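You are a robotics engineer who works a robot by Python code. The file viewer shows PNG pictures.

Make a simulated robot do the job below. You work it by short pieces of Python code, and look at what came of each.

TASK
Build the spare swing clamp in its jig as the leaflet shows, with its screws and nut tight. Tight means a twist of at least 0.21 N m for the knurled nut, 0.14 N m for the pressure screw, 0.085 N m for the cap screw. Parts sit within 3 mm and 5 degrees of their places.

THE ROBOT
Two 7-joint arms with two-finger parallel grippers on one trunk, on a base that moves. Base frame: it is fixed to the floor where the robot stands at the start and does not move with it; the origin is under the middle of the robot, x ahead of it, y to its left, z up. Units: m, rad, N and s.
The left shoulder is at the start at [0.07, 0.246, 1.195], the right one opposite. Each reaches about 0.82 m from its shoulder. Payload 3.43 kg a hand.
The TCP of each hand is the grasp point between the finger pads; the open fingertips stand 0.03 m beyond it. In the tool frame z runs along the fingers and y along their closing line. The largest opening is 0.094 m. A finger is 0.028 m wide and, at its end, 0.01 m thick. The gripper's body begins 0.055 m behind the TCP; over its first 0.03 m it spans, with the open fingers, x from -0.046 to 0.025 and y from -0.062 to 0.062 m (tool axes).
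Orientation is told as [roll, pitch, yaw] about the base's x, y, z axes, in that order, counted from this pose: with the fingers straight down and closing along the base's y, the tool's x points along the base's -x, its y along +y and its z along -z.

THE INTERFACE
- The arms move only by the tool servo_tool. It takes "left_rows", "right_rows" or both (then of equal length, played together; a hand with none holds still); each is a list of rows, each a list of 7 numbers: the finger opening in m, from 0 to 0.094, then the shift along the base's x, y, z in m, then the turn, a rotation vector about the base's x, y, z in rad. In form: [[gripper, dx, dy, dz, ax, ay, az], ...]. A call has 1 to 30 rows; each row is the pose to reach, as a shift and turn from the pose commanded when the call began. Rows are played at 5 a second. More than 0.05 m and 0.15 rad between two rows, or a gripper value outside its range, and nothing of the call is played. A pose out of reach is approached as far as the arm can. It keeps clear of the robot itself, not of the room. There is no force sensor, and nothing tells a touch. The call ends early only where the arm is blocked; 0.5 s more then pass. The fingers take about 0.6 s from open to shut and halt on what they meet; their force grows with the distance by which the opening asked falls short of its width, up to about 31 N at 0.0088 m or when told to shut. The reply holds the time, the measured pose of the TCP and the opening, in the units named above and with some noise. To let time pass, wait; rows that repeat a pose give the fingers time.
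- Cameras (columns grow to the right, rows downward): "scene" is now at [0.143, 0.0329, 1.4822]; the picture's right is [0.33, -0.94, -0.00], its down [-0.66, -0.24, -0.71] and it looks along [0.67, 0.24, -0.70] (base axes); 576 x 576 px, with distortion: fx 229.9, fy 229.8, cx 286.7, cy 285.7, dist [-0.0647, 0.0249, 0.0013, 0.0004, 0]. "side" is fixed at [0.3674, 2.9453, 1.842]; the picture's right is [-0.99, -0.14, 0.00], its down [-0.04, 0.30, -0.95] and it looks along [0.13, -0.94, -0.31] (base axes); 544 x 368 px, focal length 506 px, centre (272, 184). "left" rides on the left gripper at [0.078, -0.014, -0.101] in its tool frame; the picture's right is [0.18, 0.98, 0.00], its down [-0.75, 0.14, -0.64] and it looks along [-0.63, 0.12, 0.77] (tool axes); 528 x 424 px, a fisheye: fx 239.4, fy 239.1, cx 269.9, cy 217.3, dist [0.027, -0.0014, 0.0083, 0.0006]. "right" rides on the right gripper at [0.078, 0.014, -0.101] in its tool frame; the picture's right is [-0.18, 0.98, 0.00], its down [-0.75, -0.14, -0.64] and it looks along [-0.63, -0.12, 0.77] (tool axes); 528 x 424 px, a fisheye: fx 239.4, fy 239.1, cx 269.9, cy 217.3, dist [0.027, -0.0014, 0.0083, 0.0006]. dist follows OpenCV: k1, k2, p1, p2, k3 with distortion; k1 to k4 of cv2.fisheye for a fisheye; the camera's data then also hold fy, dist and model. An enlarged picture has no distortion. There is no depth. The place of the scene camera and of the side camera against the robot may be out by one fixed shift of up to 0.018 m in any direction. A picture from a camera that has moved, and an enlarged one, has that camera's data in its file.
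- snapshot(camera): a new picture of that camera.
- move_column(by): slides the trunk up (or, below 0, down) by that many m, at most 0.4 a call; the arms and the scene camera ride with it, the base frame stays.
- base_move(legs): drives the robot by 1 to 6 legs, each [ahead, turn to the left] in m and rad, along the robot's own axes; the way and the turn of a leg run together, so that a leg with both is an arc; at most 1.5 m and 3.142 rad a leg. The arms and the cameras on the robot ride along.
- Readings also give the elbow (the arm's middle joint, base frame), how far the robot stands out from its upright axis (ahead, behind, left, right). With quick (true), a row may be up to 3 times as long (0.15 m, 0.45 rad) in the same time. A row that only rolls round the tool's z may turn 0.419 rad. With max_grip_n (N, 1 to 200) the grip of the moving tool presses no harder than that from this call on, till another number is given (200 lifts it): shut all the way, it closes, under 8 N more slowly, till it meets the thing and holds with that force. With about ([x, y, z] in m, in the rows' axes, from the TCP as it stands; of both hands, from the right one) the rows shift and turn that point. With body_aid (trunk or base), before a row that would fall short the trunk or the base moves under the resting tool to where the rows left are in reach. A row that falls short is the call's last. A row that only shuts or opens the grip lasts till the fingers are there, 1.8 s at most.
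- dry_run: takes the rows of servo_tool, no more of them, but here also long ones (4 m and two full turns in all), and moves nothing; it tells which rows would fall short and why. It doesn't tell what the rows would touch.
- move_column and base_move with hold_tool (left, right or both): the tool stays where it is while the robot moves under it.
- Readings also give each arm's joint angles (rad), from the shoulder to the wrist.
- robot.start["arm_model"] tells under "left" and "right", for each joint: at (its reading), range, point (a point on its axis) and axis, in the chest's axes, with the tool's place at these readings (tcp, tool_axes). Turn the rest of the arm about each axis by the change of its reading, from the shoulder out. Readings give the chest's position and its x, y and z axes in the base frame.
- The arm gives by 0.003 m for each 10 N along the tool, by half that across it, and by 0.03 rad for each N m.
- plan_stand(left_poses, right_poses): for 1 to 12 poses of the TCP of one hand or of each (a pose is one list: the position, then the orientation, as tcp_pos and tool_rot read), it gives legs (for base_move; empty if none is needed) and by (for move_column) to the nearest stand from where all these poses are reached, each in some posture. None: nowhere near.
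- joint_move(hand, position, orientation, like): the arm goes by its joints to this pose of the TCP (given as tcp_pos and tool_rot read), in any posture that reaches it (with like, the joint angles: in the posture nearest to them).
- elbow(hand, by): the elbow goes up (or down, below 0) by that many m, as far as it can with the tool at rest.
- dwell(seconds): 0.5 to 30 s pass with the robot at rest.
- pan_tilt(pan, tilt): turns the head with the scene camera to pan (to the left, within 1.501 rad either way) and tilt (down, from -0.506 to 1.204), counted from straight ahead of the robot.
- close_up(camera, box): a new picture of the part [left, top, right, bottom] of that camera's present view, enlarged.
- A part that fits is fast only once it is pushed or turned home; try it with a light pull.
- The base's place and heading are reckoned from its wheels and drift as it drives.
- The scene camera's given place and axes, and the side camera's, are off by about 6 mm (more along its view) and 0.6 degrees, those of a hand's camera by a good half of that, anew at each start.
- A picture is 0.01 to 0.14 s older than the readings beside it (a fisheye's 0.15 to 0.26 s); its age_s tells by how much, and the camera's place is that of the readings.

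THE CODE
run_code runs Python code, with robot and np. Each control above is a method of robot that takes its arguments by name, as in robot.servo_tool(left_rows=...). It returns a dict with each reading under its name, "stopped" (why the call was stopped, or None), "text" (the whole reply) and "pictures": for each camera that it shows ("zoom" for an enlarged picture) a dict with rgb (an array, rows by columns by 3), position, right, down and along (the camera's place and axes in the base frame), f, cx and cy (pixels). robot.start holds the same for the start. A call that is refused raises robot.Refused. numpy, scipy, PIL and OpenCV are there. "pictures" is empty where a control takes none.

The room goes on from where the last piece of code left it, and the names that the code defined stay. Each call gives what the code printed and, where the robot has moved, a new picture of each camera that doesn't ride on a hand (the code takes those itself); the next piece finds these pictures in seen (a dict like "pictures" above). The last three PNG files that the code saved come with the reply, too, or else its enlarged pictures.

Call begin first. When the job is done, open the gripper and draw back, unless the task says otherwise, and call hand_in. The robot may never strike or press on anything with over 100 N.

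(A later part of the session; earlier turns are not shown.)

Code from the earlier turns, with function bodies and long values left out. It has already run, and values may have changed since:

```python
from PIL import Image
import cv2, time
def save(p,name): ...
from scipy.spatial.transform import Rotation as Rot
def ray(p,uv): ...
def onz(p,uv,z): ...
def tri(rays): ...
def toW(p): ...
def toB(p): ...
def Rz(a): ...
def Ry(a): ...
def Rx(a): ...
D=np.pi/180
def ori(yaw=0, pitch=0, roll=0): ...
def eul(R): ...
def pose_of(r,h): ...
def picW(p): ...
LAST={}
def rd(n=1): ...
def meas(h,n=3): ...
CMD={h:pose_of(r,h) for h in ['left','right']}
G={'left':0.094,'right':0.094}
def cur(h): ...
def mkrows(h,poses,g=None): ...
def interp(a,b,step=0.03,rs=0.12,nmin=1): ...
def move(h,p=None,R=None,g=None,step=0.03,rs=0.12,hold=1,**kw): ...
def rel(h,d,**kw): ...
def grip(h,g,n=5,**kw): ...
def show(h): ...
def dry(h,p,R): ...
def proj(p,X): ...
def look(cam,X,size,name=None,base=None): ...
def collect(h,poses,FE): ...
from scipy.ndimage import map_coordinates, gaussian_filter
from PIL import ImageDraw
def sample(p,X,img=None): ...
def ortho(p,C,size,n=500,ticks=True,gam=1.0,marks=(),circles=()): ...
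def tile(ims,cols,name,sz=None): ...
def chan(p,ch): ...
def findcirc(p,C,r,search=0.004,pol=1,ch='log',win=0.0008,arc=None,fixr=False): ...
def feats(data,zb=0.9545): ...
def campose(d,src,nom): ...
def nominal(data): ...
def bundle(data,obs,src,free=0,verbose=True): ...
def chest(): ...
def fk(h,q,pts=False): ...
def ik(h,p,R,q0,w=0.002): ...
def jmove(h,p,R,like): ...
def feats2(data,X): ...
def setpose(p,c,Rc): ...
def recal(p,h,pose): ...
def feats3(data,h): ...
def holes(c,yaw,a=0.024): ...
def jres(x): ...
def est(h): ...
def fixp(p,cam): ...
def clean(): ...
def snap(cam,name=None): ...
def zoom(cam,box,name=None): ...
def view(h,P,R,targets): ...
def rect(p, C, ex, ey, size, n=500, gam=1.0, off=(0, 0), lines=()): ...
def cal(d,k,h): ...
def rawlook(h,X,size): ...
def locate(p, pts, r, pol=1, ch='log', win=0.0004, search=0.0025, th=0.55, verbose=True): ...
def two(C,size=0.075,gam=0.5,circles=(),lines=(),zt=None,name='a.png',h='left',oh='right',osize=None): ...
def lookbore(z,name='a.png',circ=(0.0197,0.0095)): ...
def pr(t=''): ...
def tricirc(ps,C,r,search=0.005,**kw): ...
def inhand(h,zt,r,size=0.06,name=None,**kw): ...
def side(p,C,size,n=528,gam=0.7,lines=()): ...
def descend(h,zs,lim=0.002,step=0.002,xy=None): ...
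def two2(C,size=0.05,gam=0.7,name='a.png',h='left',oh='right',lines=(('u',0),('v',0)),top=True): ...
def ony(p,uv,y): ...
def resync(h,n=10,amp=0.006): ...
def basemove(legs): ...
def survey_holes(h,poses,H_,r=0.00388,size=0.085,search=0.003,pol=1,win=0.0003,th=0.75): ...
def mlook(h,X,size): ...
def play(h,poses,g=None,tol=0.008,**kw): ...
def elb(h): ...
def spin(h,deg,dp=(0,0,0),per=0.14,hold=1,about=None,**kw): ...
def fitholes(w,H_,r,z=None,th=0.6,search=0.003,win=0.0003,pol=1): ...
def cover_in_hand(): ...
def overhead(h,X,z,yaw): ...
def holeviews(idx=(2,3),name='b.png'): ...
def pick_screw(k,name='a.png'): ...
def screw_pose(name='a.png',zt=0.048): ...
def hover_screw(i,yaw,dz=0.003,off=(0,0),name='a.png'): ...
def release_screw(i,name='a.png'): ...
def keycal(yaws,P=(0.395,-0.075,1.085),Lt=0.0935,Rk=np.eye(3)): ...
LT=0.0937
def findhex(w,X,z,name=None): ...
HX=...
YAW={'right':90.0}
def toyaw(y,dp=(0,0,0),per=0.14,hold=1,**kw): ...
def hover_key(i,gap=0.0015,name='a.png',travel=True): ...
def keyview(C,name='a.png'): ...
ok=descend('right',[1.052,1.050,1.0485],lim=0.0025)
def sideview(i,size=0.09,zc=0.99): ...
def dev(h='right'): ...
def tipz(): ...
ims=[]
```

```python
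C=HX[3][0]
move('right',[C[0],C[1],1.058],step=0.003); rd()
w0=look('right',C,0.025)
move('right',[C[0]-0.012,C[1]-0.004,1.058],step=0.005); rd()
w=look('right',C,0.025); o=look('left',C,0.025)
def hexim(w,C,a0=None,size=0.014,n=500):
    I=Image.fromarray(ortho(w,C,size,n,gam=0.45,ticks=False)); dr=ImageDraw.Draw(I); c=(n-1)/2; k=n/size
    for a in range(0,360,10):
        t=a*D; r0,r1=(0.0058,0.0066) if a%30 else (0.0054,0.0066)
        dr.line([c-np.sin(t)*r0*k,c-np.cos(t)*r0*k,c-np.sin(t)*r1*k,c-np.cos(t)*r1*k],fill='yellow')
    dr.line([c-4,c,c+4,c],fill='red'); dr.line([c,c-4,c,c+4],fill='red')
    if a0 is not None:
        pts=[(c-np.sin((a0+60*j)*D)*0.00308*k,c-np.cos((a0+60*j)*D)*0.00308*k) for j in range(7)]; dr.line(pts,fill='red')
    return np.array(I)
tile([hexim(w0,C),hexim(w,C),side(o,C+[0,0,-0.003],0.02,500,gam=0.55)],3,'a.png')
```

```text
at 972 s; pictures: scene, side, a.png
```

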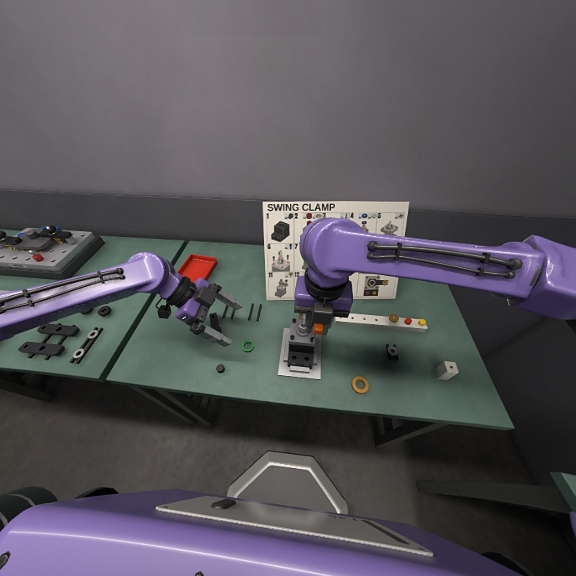

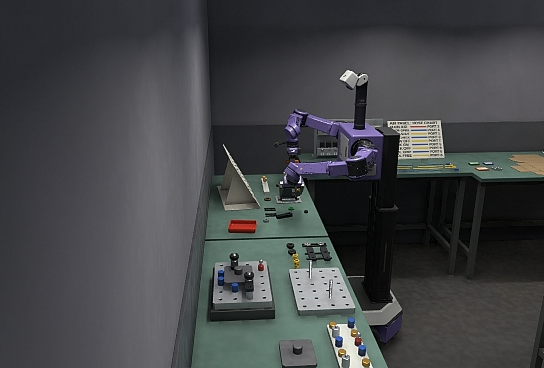

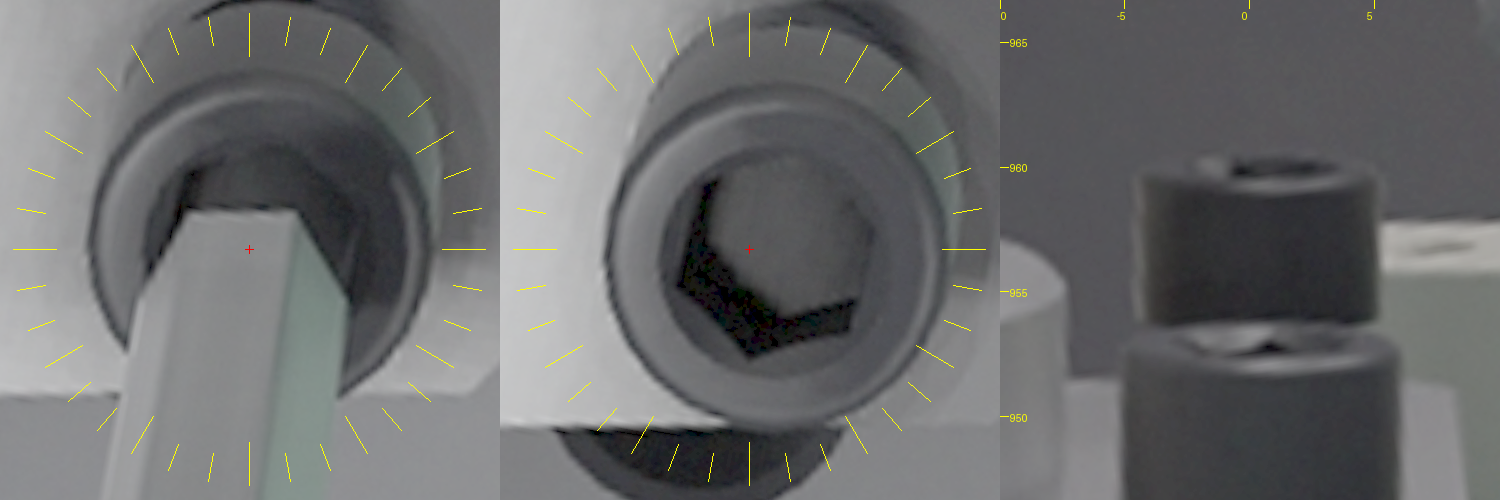

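```python
def ftz(o=None):
    # lowest edge of the right fingertips seen from the left camera, in mm (relative measure)
    p=CMD['right'][0]; o=look('left',[p[0],p[1],1.018],0.045); C=np.array([p[0],p[1],1.018])
    d=C-o['position']; d[2]=0; d/=np.linalg.norm(d); ex=np.array([d[1],-d[0],0])
    zs=np.arange(1.008,1.030,0.00005); us=np.r_[np.linspace(0.0045,0.009,10),np.linspace(-0.009,-0.0045,10)]
    X=np.array([[ [p[0]+u*ex[0],p[1]+u*ex[1],z] for u in us] for z in zs])
    im=sample(o,X,o['rgb'].astype(np.float32)); s=gaussian_filter((im[...,1]-im[...,0]).mean(1),2)
    lo,hi=np.median(s[:60]),np.median(s[-60:]); k=np.argmax(s>(lo+hi)/2)
    return zs[k]*1e3
toyaw(215); P=C+[-0.0002,-0.0003,0]
move('right',[P[0],P[1],1.0575],step=0.004); move('right',[P[0],P[1],1.0545],step=0.002); rd(); print('free',ftz())
w,o=keyview(C,'a.png')
move('right',[P[0],P[1],1.0512],step=0.002); rd(); print(ftz(),dev())
for y in range(210,130,-10):
    toyaw(y,per=0.03); print(y,round(ftz(),2),dev())
```

```text
free 1026.000000000038
1022.6500000000309 (array([ 0.5, -0.5,  0.4]), -0.07)
210 1021.9 (array([ 0.3, -0.4,  0.4]), 0.29)
200 1022.05 (array([ 0. , -0.2,  0.5]), 0.2)
190 1021.7 (array([ 0. , -0.3,  0.6]), 0.06)
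180 1022.1 (array([ 0.2, -0.2,  0.5]), 0.03)
170 1021.6 (array([ 0.1, -0.1,  0.4]), 0.06)
160 1020.75 (array([-0. , -0.1, -0.6]), 0.03)
150 1021.65 (array([ 0.3, -0.1, -0.2]), 0.06)
140 1021.8 (array([ 0.2,  0.1, -0.3]), 0.03)
at 990 s; pictures: scene, side, a.png
```

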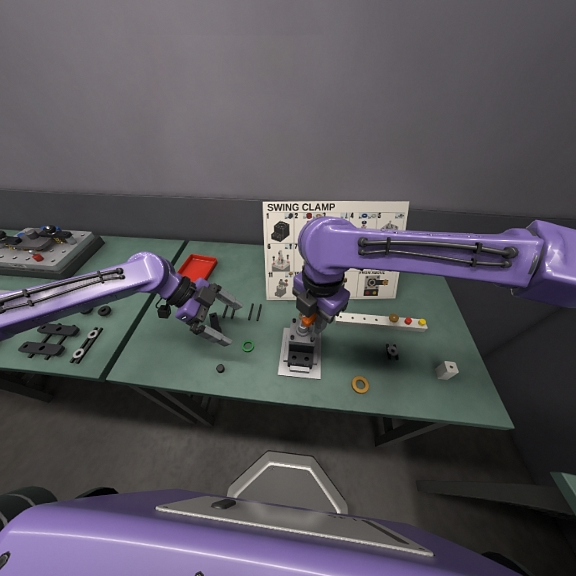

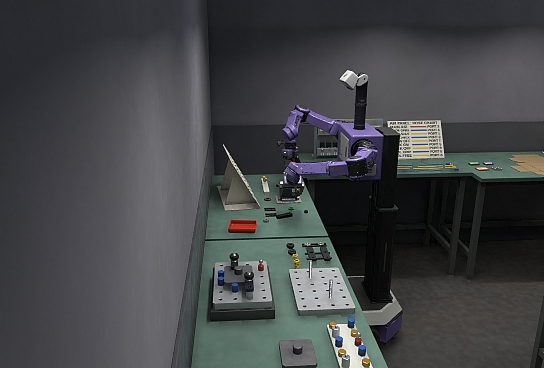

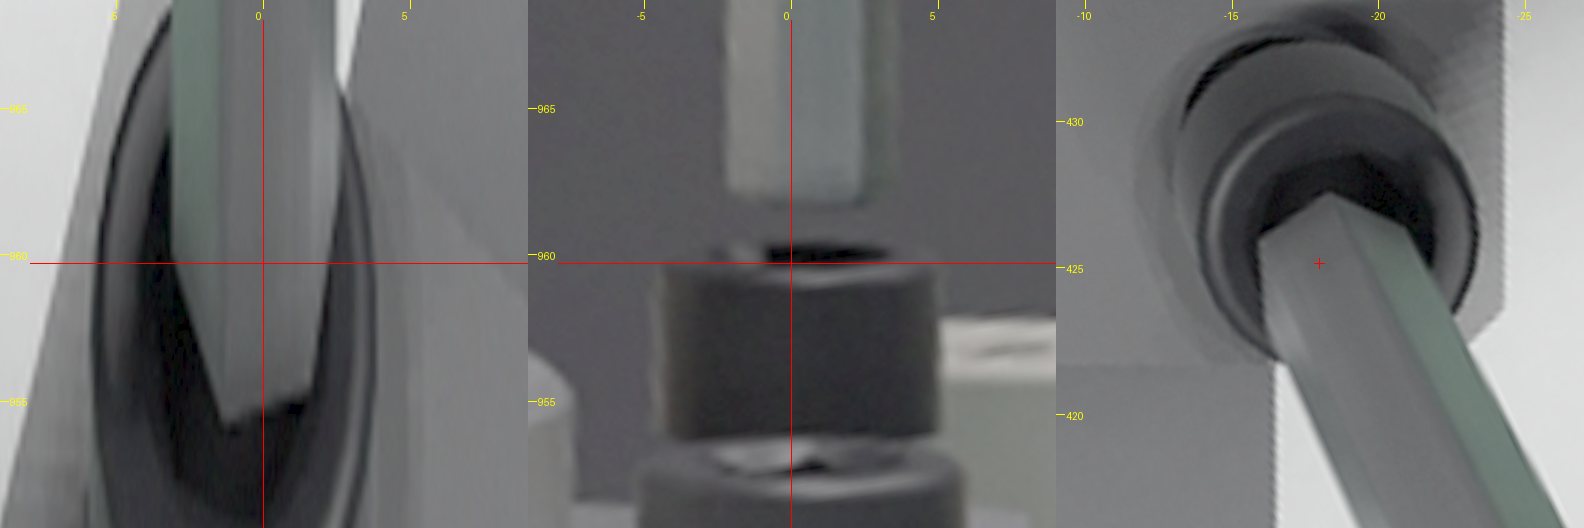

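```python
for z in [1.050,1.0485,1.047]:
    move('right',[P[0],P[1],z],step=0.001); rd(); print(z,round(ftz(),2),dev())
    if dev()[0][2]>2.5: break
w=look('right',C,0.025)
tile(sideview(3)+[hexim(w,C,n=528)],3,'a.png')
```

```text
1.05 1021.5 (array([0.2, 0.1, 0.7]), -0.08)
1.0485 1020.15 (array([0.8, 0.9, 1. ]), -0.08)
1.047 1020.15 (array([0.5, 0.7, 2.5]), 0.09)
at 993 s; pictures: scene, side, a.png
```

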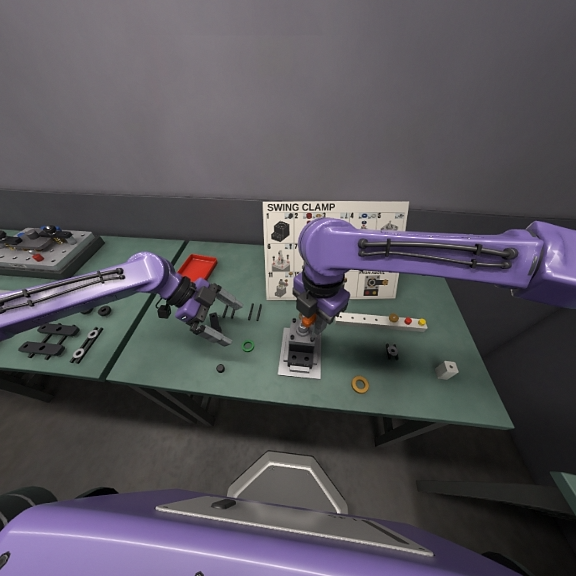

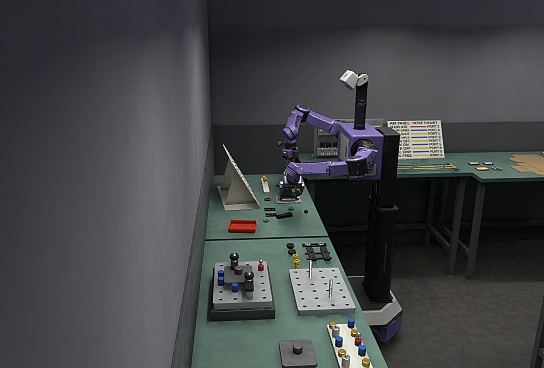

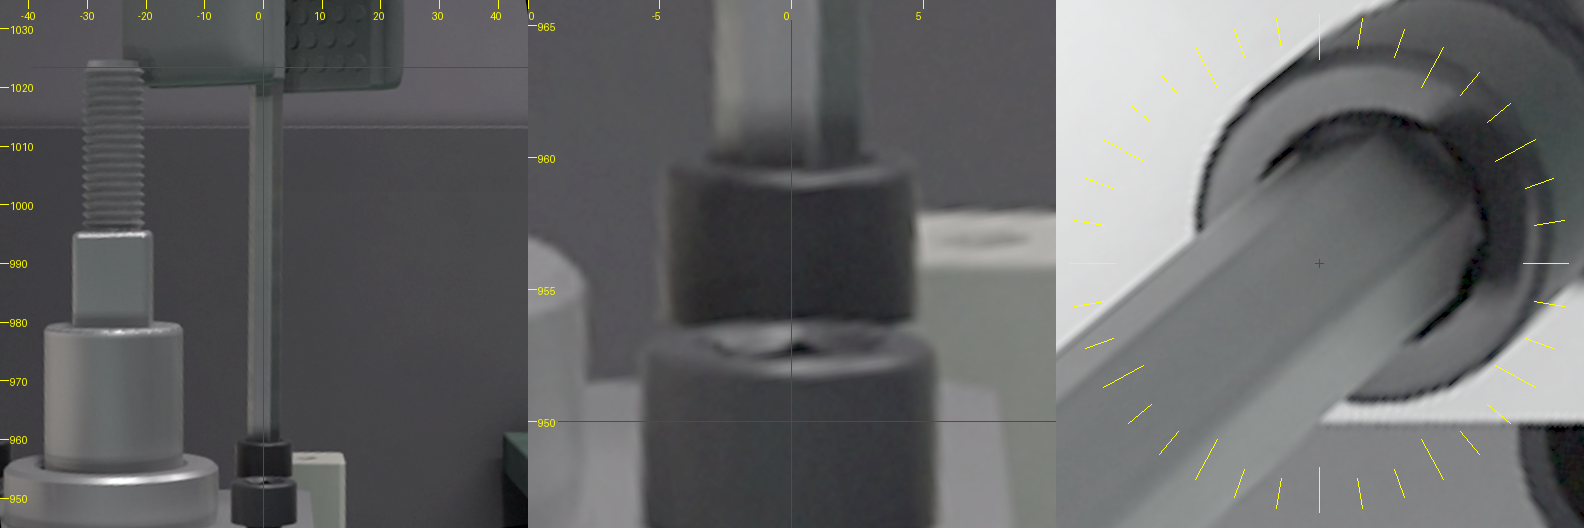

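```python
move('right',[P[0],P[1],1.0478]); rd()
def headim(i,n=400):
    C=HX[i][0]; o2=look('left',[C[0],C[1],0.956],0.03)
    return side(o2,[C[0],C[1],0.956],0.02,n,gam=0.55,lines=[('u',0),('v',0.950),('v',0.956),('v',0.96)])
ims=[headim(3)]
for y in [80,20,-40]:
    toyaw(y,dp=(0,0,-0.00017),per=0.12); rd(); print(y,round(ftz(),2),dev(),LAST['r']['right_opening'],LAST['r']['right_joint angles']); ims.append(headim(3))
tile(ims,4,'a.png')
```

```text
80 1008.0 (array([0.5, 0.9, 1.7]), 0.16) 0.0217 [2.169, 0.379, 1.117, 1.878, -0.661, -1.47, 0.332]
20 1018.85 (array([0.7, 0.8, 1.7]), 0.4) 0.0217 [2.37, 0.258, 0.916, 1.876, -0.513, -1.267, 1.182]
-40 1019.5 (array([0.9, 0.4, 1.7]), 0.12) 0.0217 [2.567, 0.079, 0.719, 1.876, -0.248, -1.086, 1.96]
at 1002 s; pictures: scene, side, a.png
```

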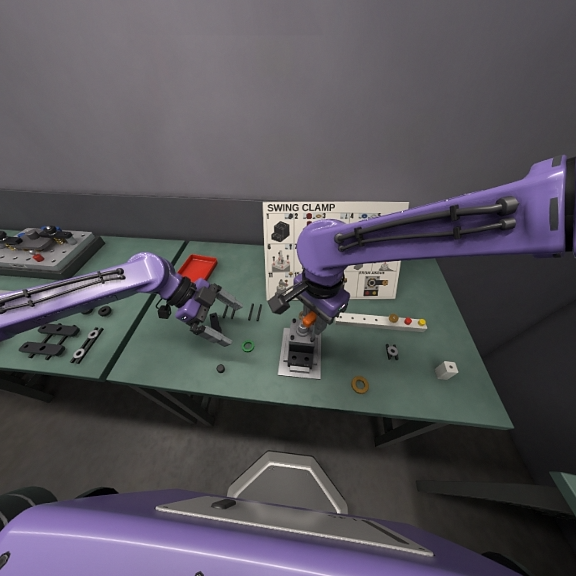

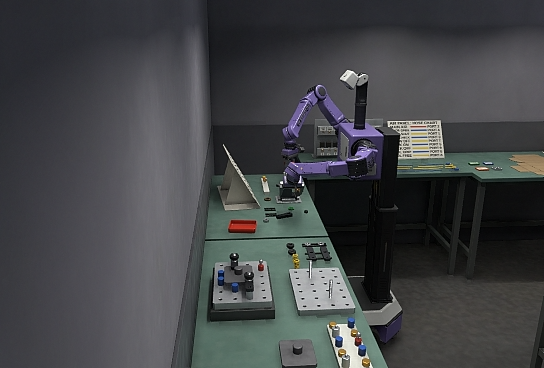

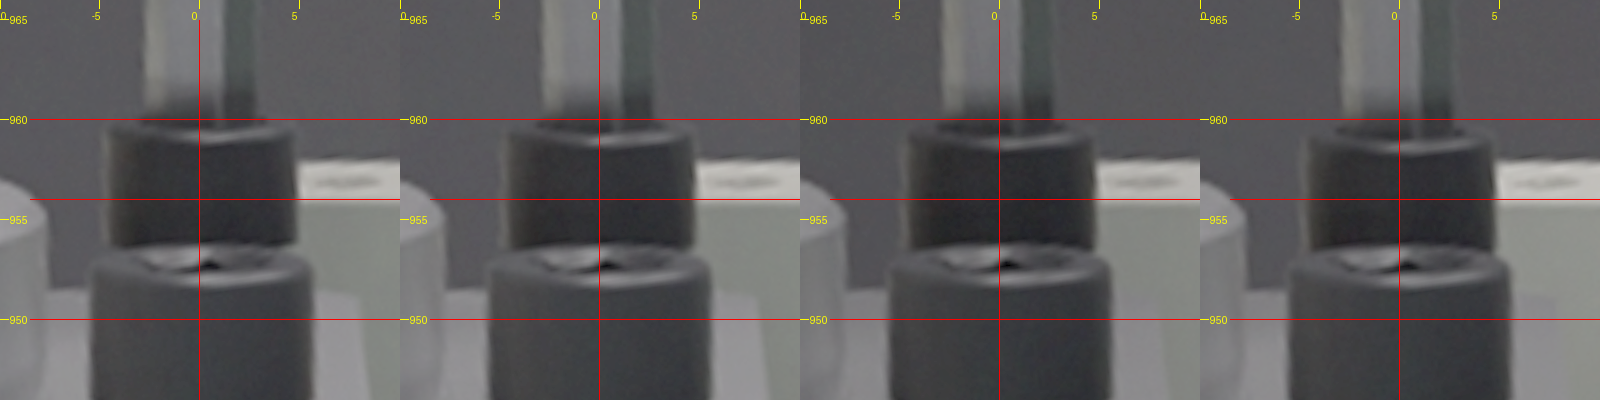

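```python
ST={3:dict(P=P.copy(),zt=0.9592,y0=200.0)}
def kz(i,d): s=ST[i]; return [s['P'][0],s['P'][1],s['zt']+LT+d]
def lift_back(i):
    s=ST[i]; move('right',kz(i,0.003),step=0.003); toyaw(s['y0']+7,per=0.2 if False else 0.14)
def engage(i):
    s=ST[i]
    move('right',kz(i,0.0005),step=0.002); move('right',kz(i,-0.0022),step=0.0015)
    toyaw(s['y0']-7,per=0.04); move('right',kz(i,-0.0050),step=0.0015); rd(); d=dev()[0][2]
    k=0
    while d>2.4 and k<4:
        k+=1; print('   not in (%.1f), searching'%d)
        c=np.array(kz(i,-0.0021)); R_=CMD['right'][1]; rad=0.0005+0.0002*k; sg=1 if k%2 else -1; span=66 if k>1 else 24
        ps=[(c+rad*np.array([np.cos(t*0.9),np.sin(t*0.9),0]),Rz(sg*span*D*(t+1)/28)@R_) for t in range(28)]
        ps+=[(c,ps[-1][1])]*2; play('right',ps); YAW['right']+=sg*span
        move('right',kz(i,-0.0050),step=0.0015); rd(); d=dev()[0][2]
    if d>2.4: raise RuntimeError('key not in')
    return d
def turn(i,deg,per=0.12):
    s=ST[i]; s['zt']-=0.001*deg/360
    toyaw(YAW['right']-deg,dp=(0,0,-0.001*deg/360),per=per)
def stroke(i,deg=240):
    s=ST[i]; lift_back(i); d=engage(i); ye=s['y0']-deg-3
    a=YAW['right']-ye
    s['zt']-=0.001*deg/360; toyaw(ye,dp=(0,0,-0.001*deg/360),per=0.12); rd()
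    print('stroke: in %.1f'%d,'end',dev(),LAST['r']['right_opening'],'zt %.2f'%(s['zt']*1e3),'J7',LAST['r']['right_joint angles'][6])
ST[3]['y0']=203.0
ims=[]
for k in range(3):
    stroke(3); ims.append(headim(3))
tile(ims,3,'a.png')
```

```text
stroke: in -0.1 end (array([ 0.8, -2.6,  1.1]), -0.05) 0.0217 zt 958.53 J7 1.991
stroke: in 1.8 end (array([-0.4, -0. ,  1.1]), -0.11) 0.0217 zt 957.87 J7 2.035
stroke: in 1.7 end (array([1. , 0.1, 2. ]), -0.16) 0.0217 zt 957.20 J7 2.063
at 1066 s; pictures: scene, side, a.png
```

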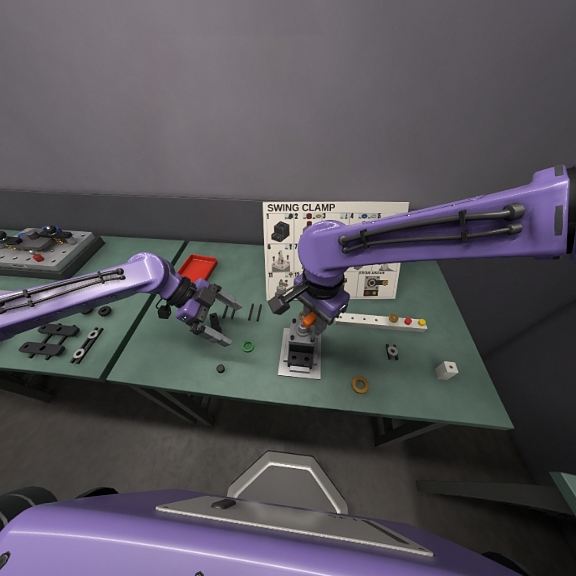

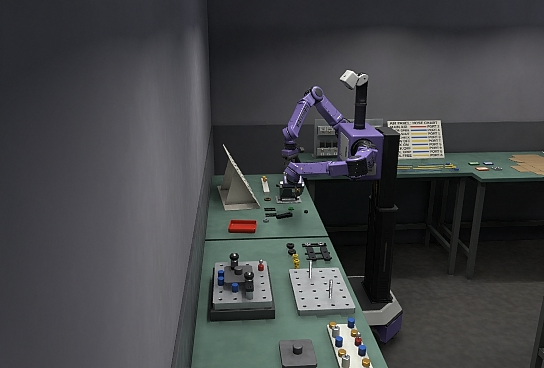

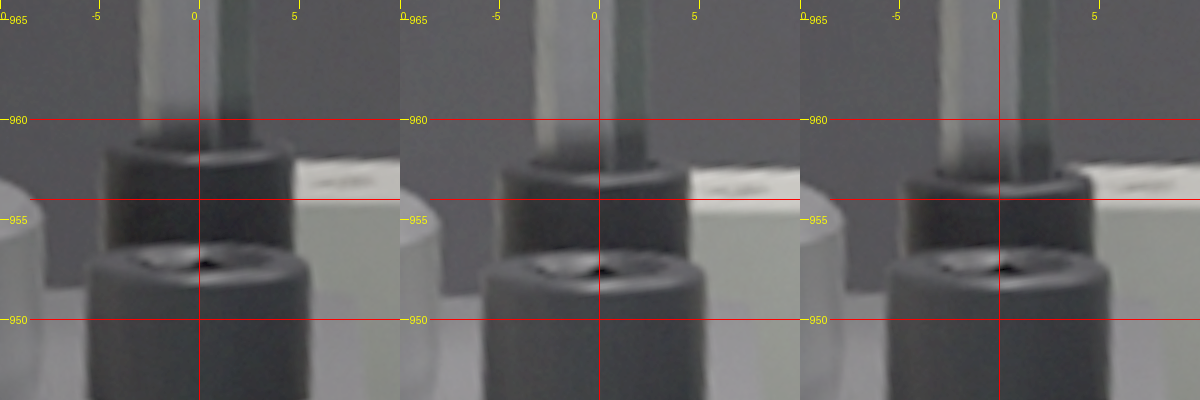

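```python
move('right',kz(3,0.004),step=0.003); toyaw(90)
w,o=hover_key(0)
```

```text
right at [0.4717 0.029  1.0553] ypr [-162.09   -0.11   -0.06] open 0.0217 | meas-cmd mm [-0.8 -1.5  0.4] q [1.578, 0.26, 1.723, 1.566, -0.822, -2.14, -1.389]
at 1081 s; pictures: scene, side, a.png
```

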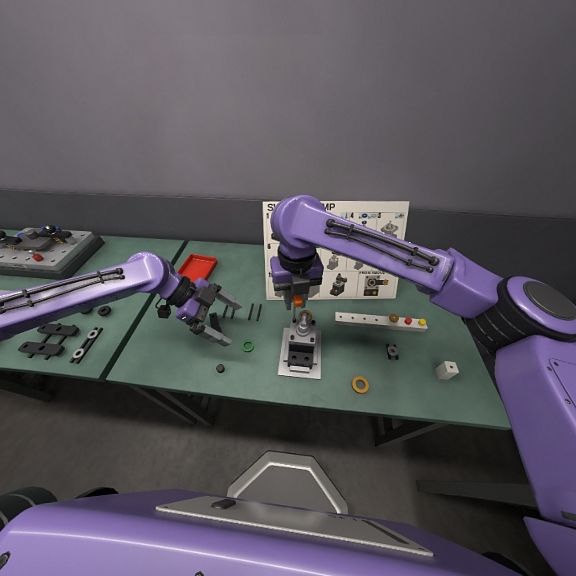

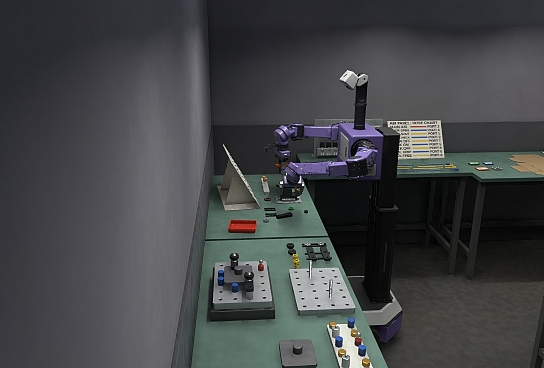

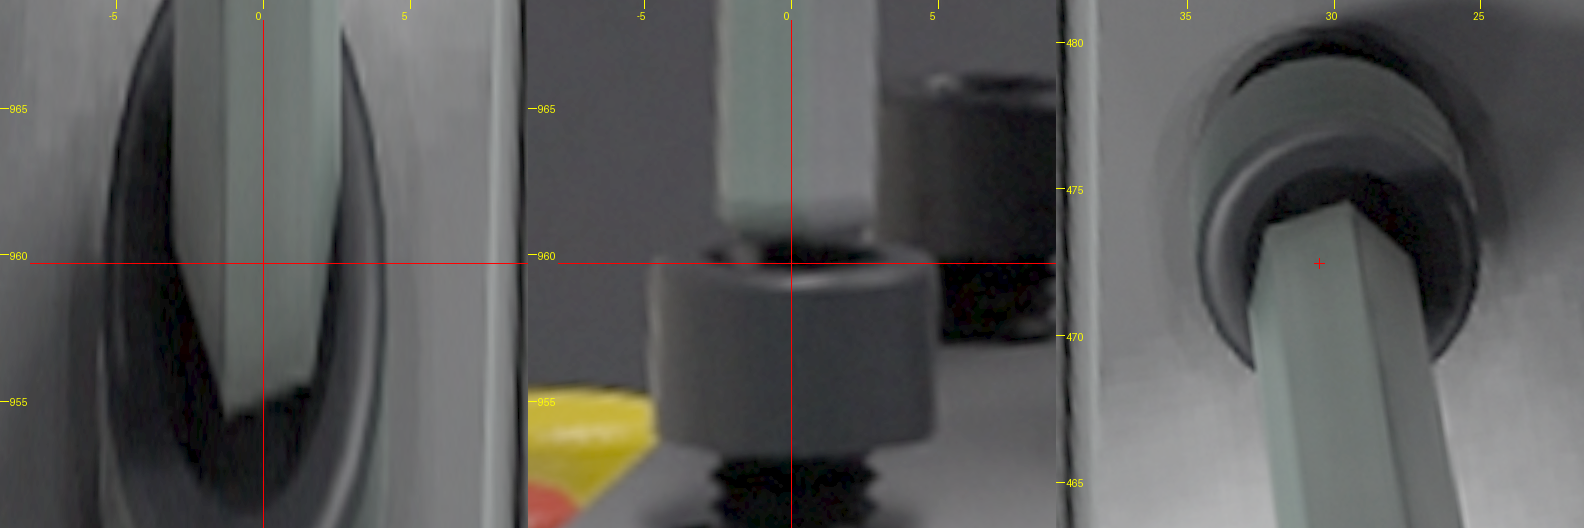

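```python
def rundown(i,corr,n=4):
    C,y=HX[i]; ST[i]=dict(P=C+np.r_[corr,0]*1e-3,zt=C[2],y0=y); ims=[]
    for k in range(n):
        stroke(i); ims.append(headim(i))
    tile(ims,n,'b.png')
rundown(0,(0.1,-0.45))
```

```text
not in (3.4), searching
   not in (3.3), searching
stroke: in 1.0 end (array([ 0.7, -1.4,  1.8]), -0.26) 0.0217 zt 959.03 J7 2.215
stroke: in 2.4 end (array([-1.6,  0. ,  2. ]), -0.32) 0.0217 zt 958.37 J7 2.238
stroke: in 1.1 end (array([-0. , -1.9,  1.2]), -0.03) 0.0217 zt 957.70 J7 2.267
stroke: in 0.8 end (array([ 0.6, -0.6,  0.9]), -0.09) 0.0217 zt 957.03 J7 2.295
at 1173 s; pictures: scene, side, b.png
```

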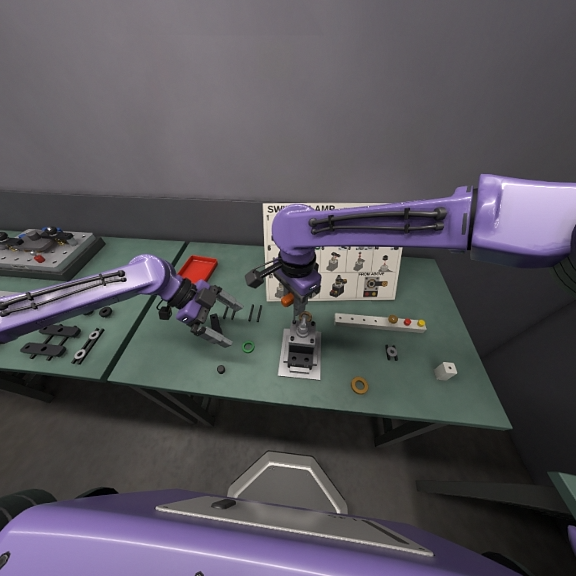

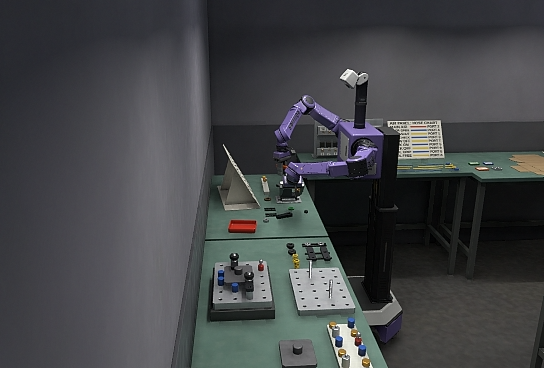

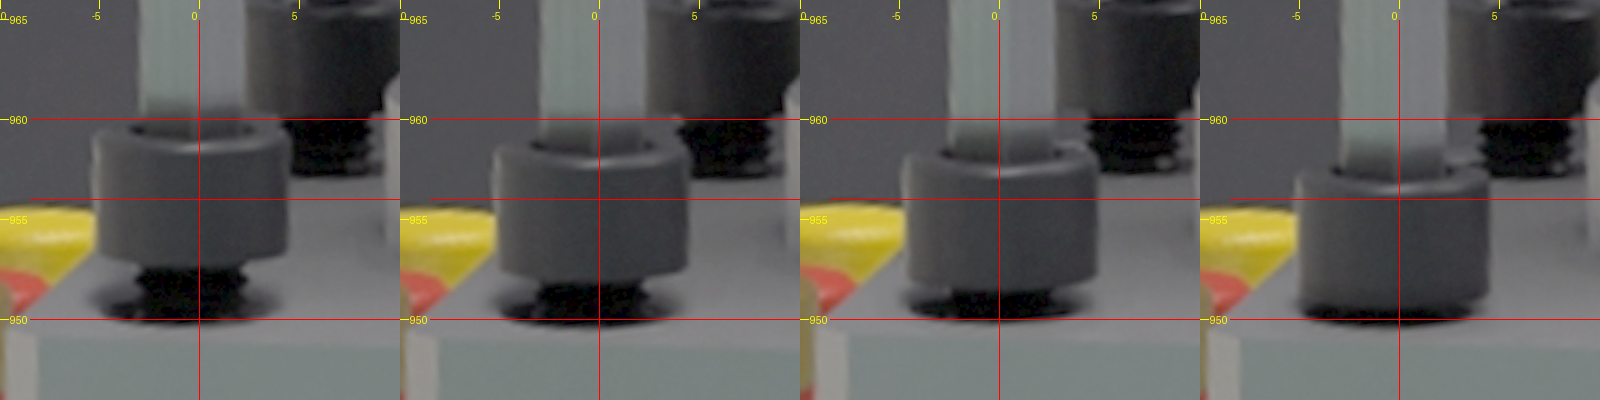

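```python
move('right',kz(0,0.004),step=0.003); toyaw(90)
w,o=hover_key(1)
```

```text
right at [ 0.4728 -0.0173  1.0544] ypr [166.16  -0.29   0.  ] open 0.0217 | meas-cmd mm [-0.2 -0.1 -0.5] q [1.485, 0.405, 1.792, 1.689, -0.845, -2.206, -0.831]
at 1186 s; pictures: scene, side, a.png
```

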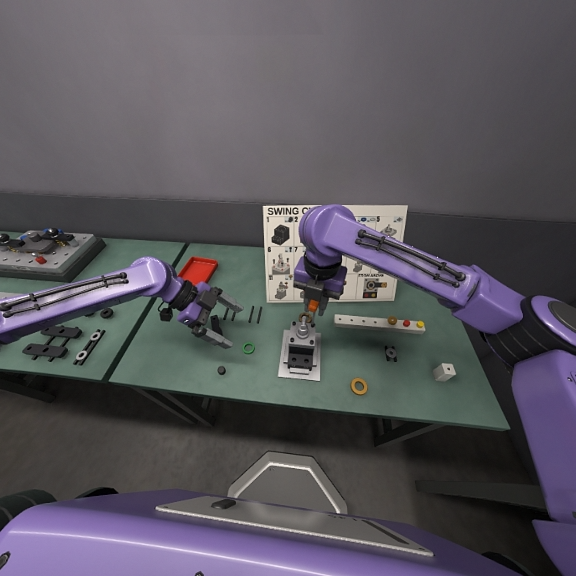

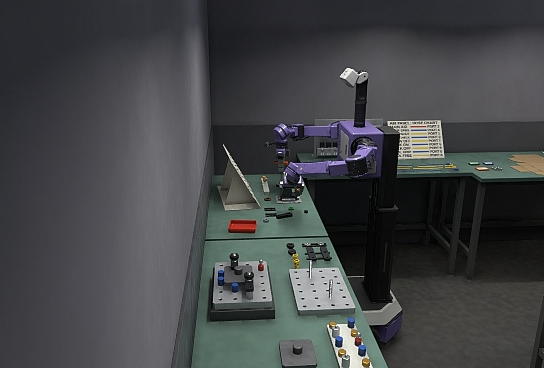

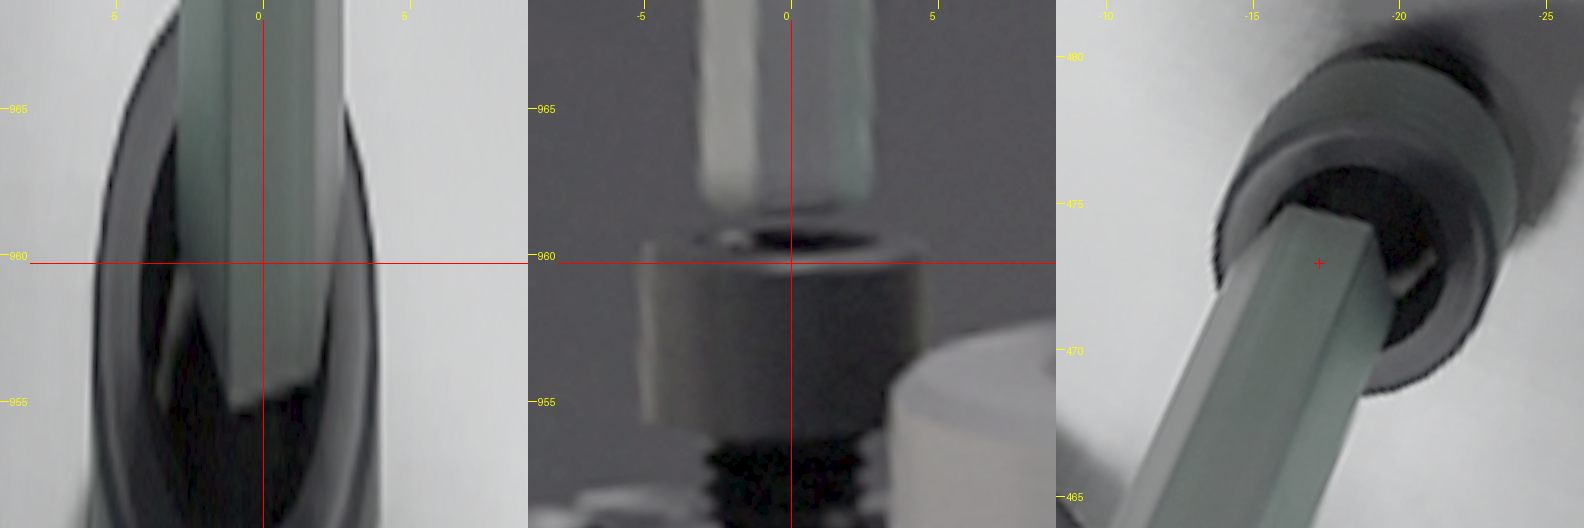

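```python
rundown(1,(0.2,-1.0))
move('right',kz(1,0.004),step=0.003); toyaw(90)
w,o=hover_key(2)
```

```text
not in (4.5), searching
   not in (4.4), searching
stroke: in 0.9 end (array([ 0.3, -0. ,  1.1]), -0.01) 0.0217 zt 959.03 J7 2.817
stroke: in 0.8 end (array([-0.4, -0.4,  1.5]), -0.12) 0.0217 zt 958.37 J7 2.717
stroke: in 1.3 end (array([-0.3, -1. ,  0.5]), 0.05) 0.0217 zt 957.70 J7 2.728
stroke: in 2.2 end (array([-0.5, -1. ,  1.6]), -0.23) 0.0217 zt 957.03 J7 2.724
right at [0.4236 0.0281 1.0547] ypr [175.39  -0.11   0.  ] open 0.0217 | meas-cmd mm [-1.3 -1.9 -0.2] q [1.541, 0.305, 1.74, 1.758, -0.82, -2.152, -0.845]
at 1293 s; pictures: scene, side, b.png, a.png
```

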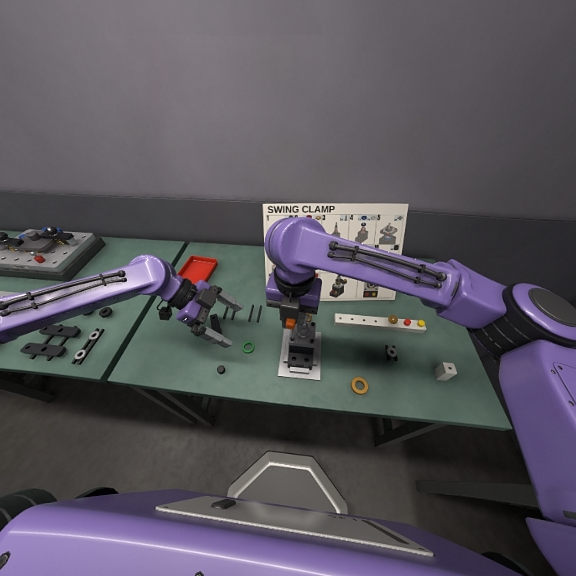

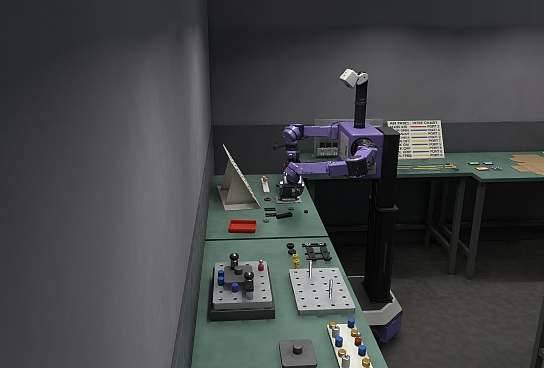

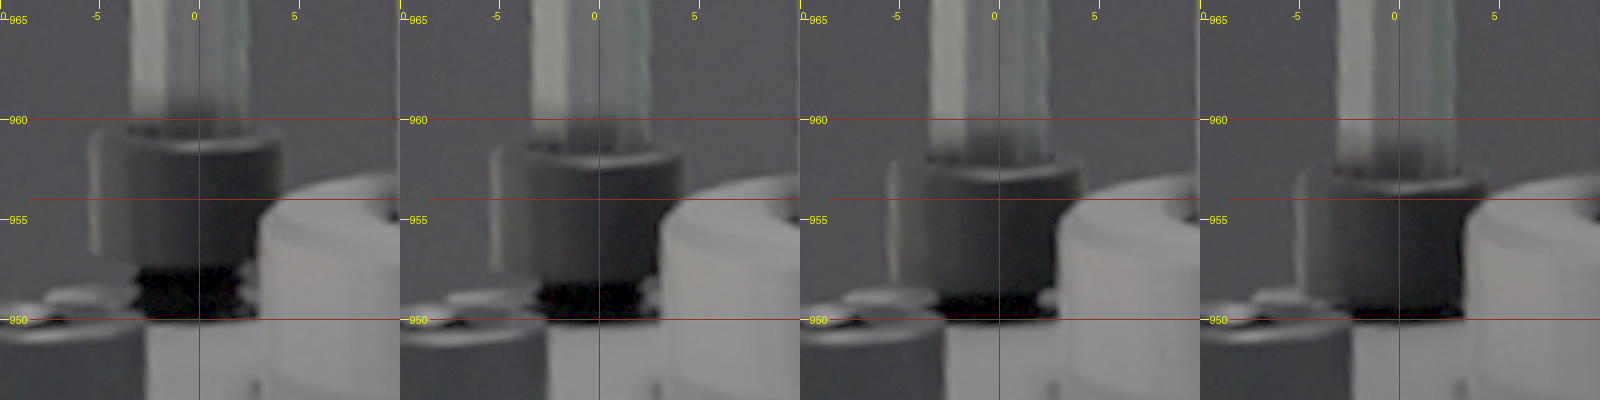

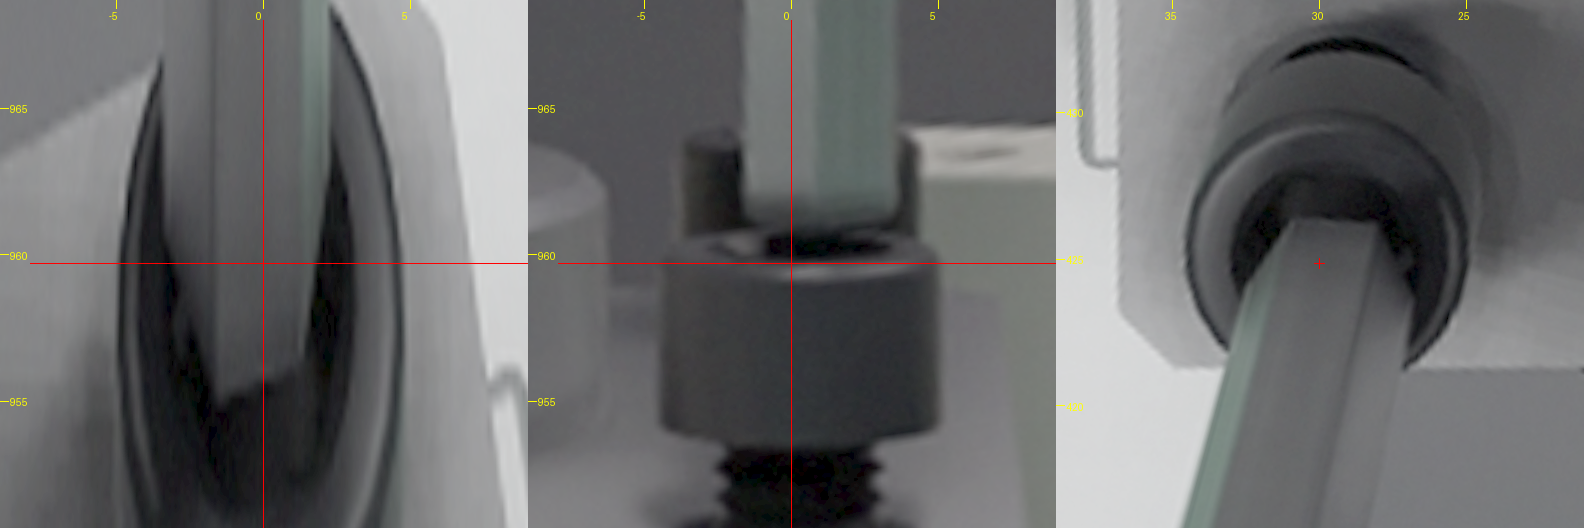

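```python
rundown(2,(0.6,0.5))
```

```text
not in (3.6), searching
   not in (3.5), searching
stroke: in 1.1 end (array([ 0.2, -2. ,  1.6]), -0.22) 0.0217 zt 959.03 J7 2.721
stroke: in 1.1 end (array([ 0.1, -1.5,  2. ]), -0.22) 0.0217 zt 958.37 J7 2.686
stroke: in 1.1 end (array([-1.5, -2.1,  1.7]), -0.05) 0.0217 zt 957.70 J7 2.686
stroke: in 0.9 end (array([-0.7, -1.2,  0.9]), -0.17) 0.0217 zt 957.03 J7 2.71
at 1385 s; pictures: scene, side, b.png
```

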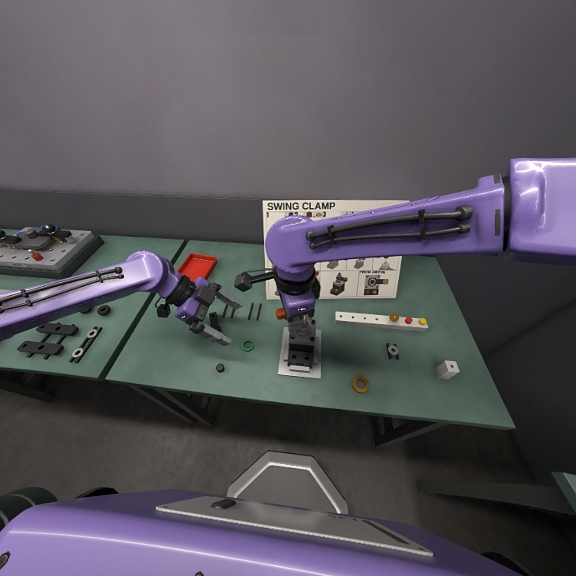

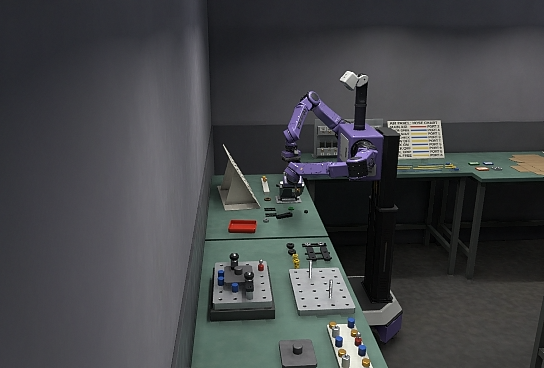

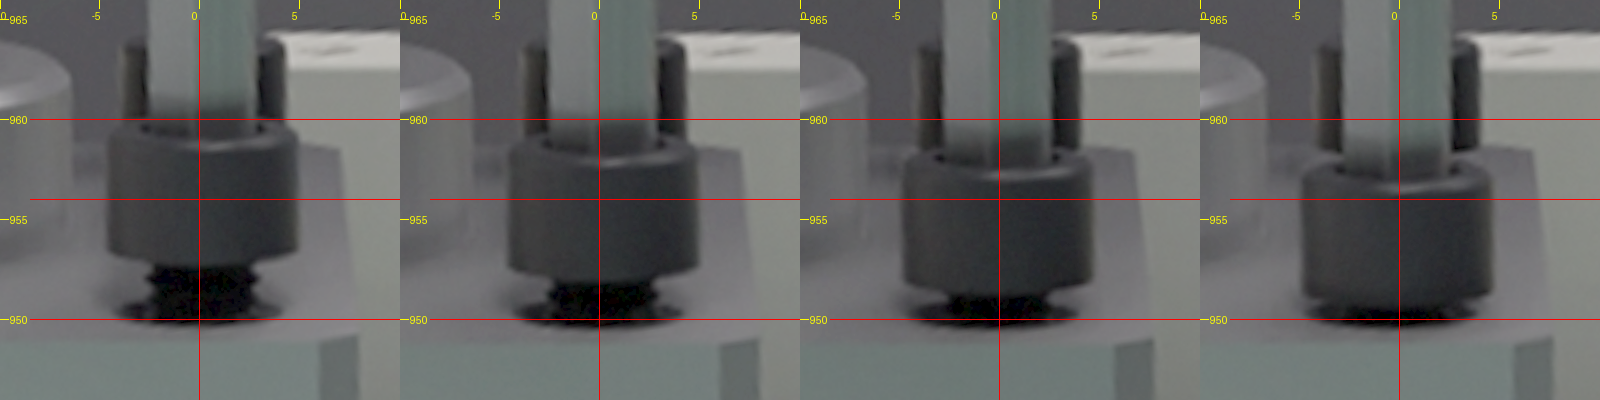

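```python
names=['z1','z2','z3','l1','l2','l3','l4','S','sb','sc','n1','n2']
ims=[cv2.resize(globals()[n]['rgb'],(400,400),interpolation=cv2.INTER_AREA) for n in names]
tile(ims,4,'c.png')
```

```text
at 1385 s; pictures: c.png
```

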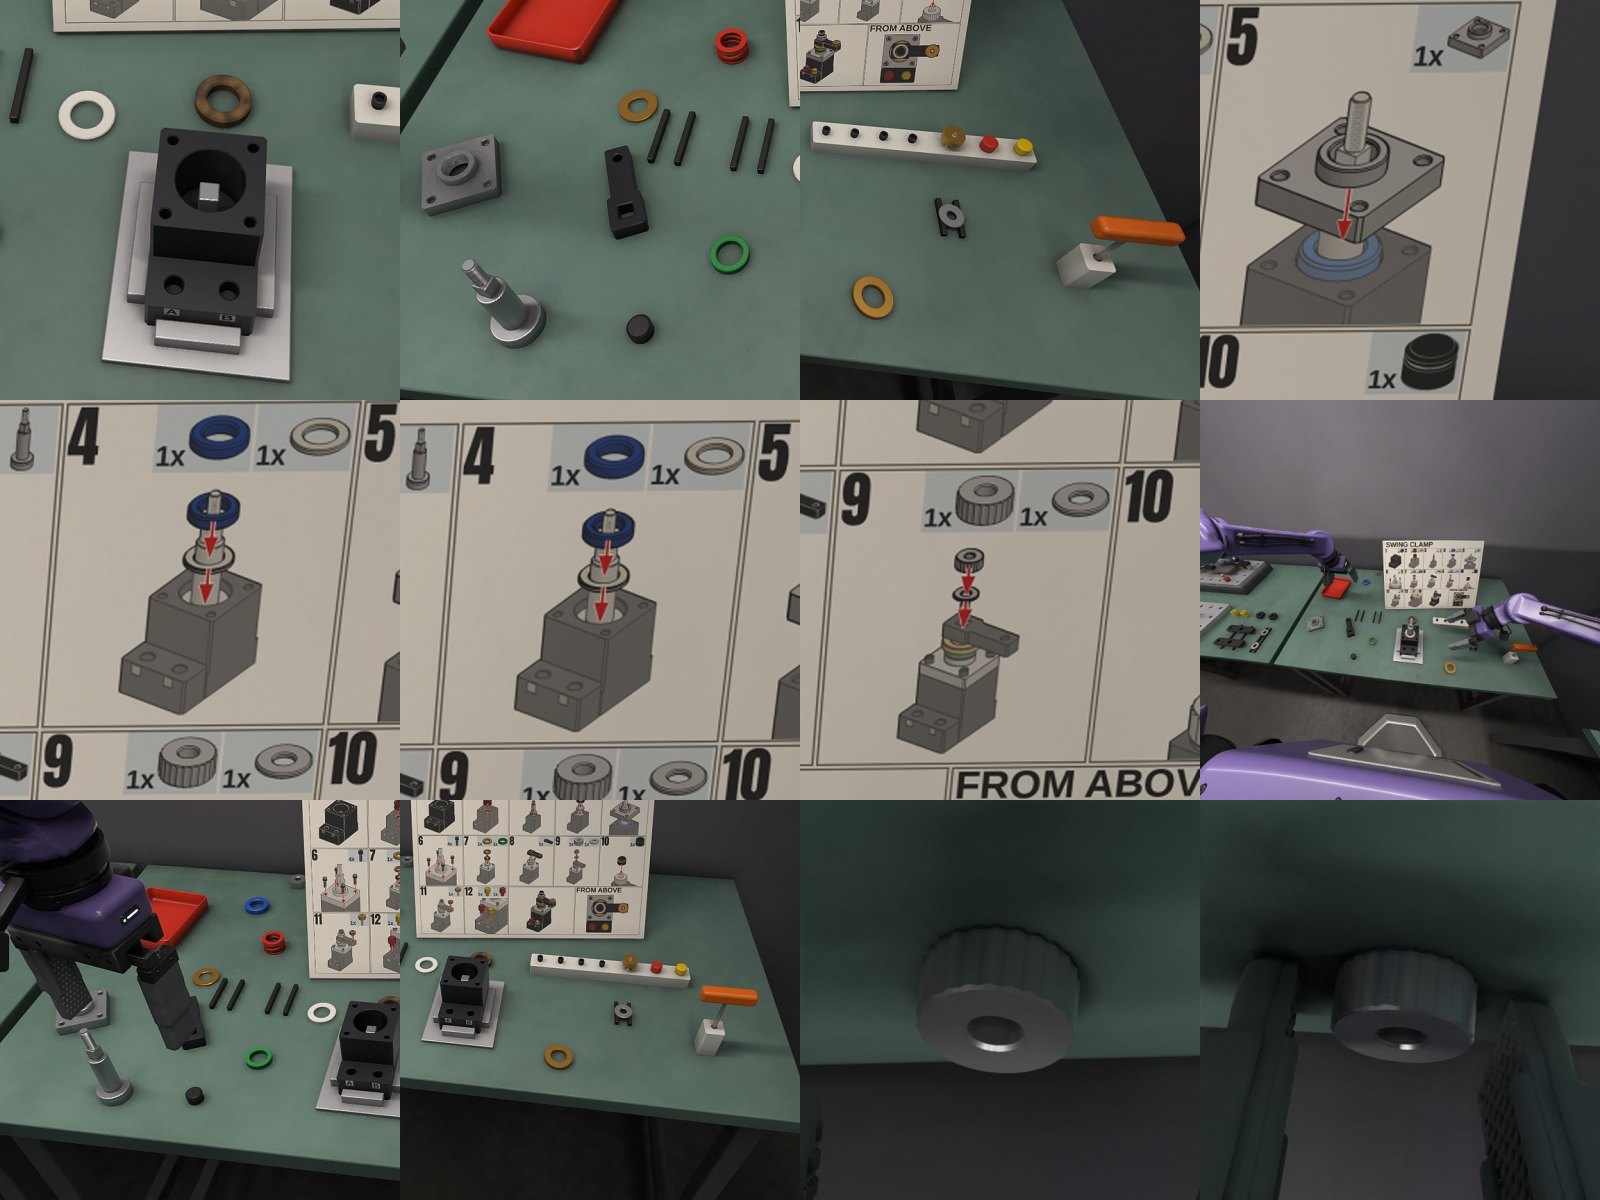

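```python
def yl(n=3):
    a=[];o=[]
    for k in range(n):
        rd(); a.append(float(Rot.from_matrix(cur('right')[1]@CMD['right'][1].T).as_rotvec()[2]/D)); o.append(LAST['r']['right_opening'])
    return np.mean(a),np.mean(o)*1e3
stroke(2); im0=headim(2)
lift_back(2); print('in',engage(2)); print(yl())
grip('right',G['right'],3,max_grip_n=9); print('light grip',yl(),G['right'])
LOG=[]
def creep(i,n,deg=12,lim=0.5,dop=0.5):
    a0,o0=None,None
    for k in range(n):
        turn(i,deg,per=0.07); a,o=yl(2); LOG.append((i,YAW['right'],a,o))
        print('yaw %.0f lag %.2f open %.2f'%(YAW['right'],a,o), dev()[0])
        if a>lim or o>21.75+dop: print('STOP'); return True
    return False
creep(2,8)
tile([im0,headim(2)],2,'b.png')
```

```text
stroke: in 1.9 end (array([-0.8, -1.8,  0.8]), -0.22) 0.0217 zt 956.37 J7 2.712
in 1.7
(np.float64(0.01776267202945153), np.float64(21.7))
light grip (np.float64(-0.13534111750052405), np.float64(22.3)) 0.0
yaw 156 lag 0.03 open 22.30 [-1.  -1.   1.7]
STOP
at 1425 s; pictures: scene, side, b.png
```

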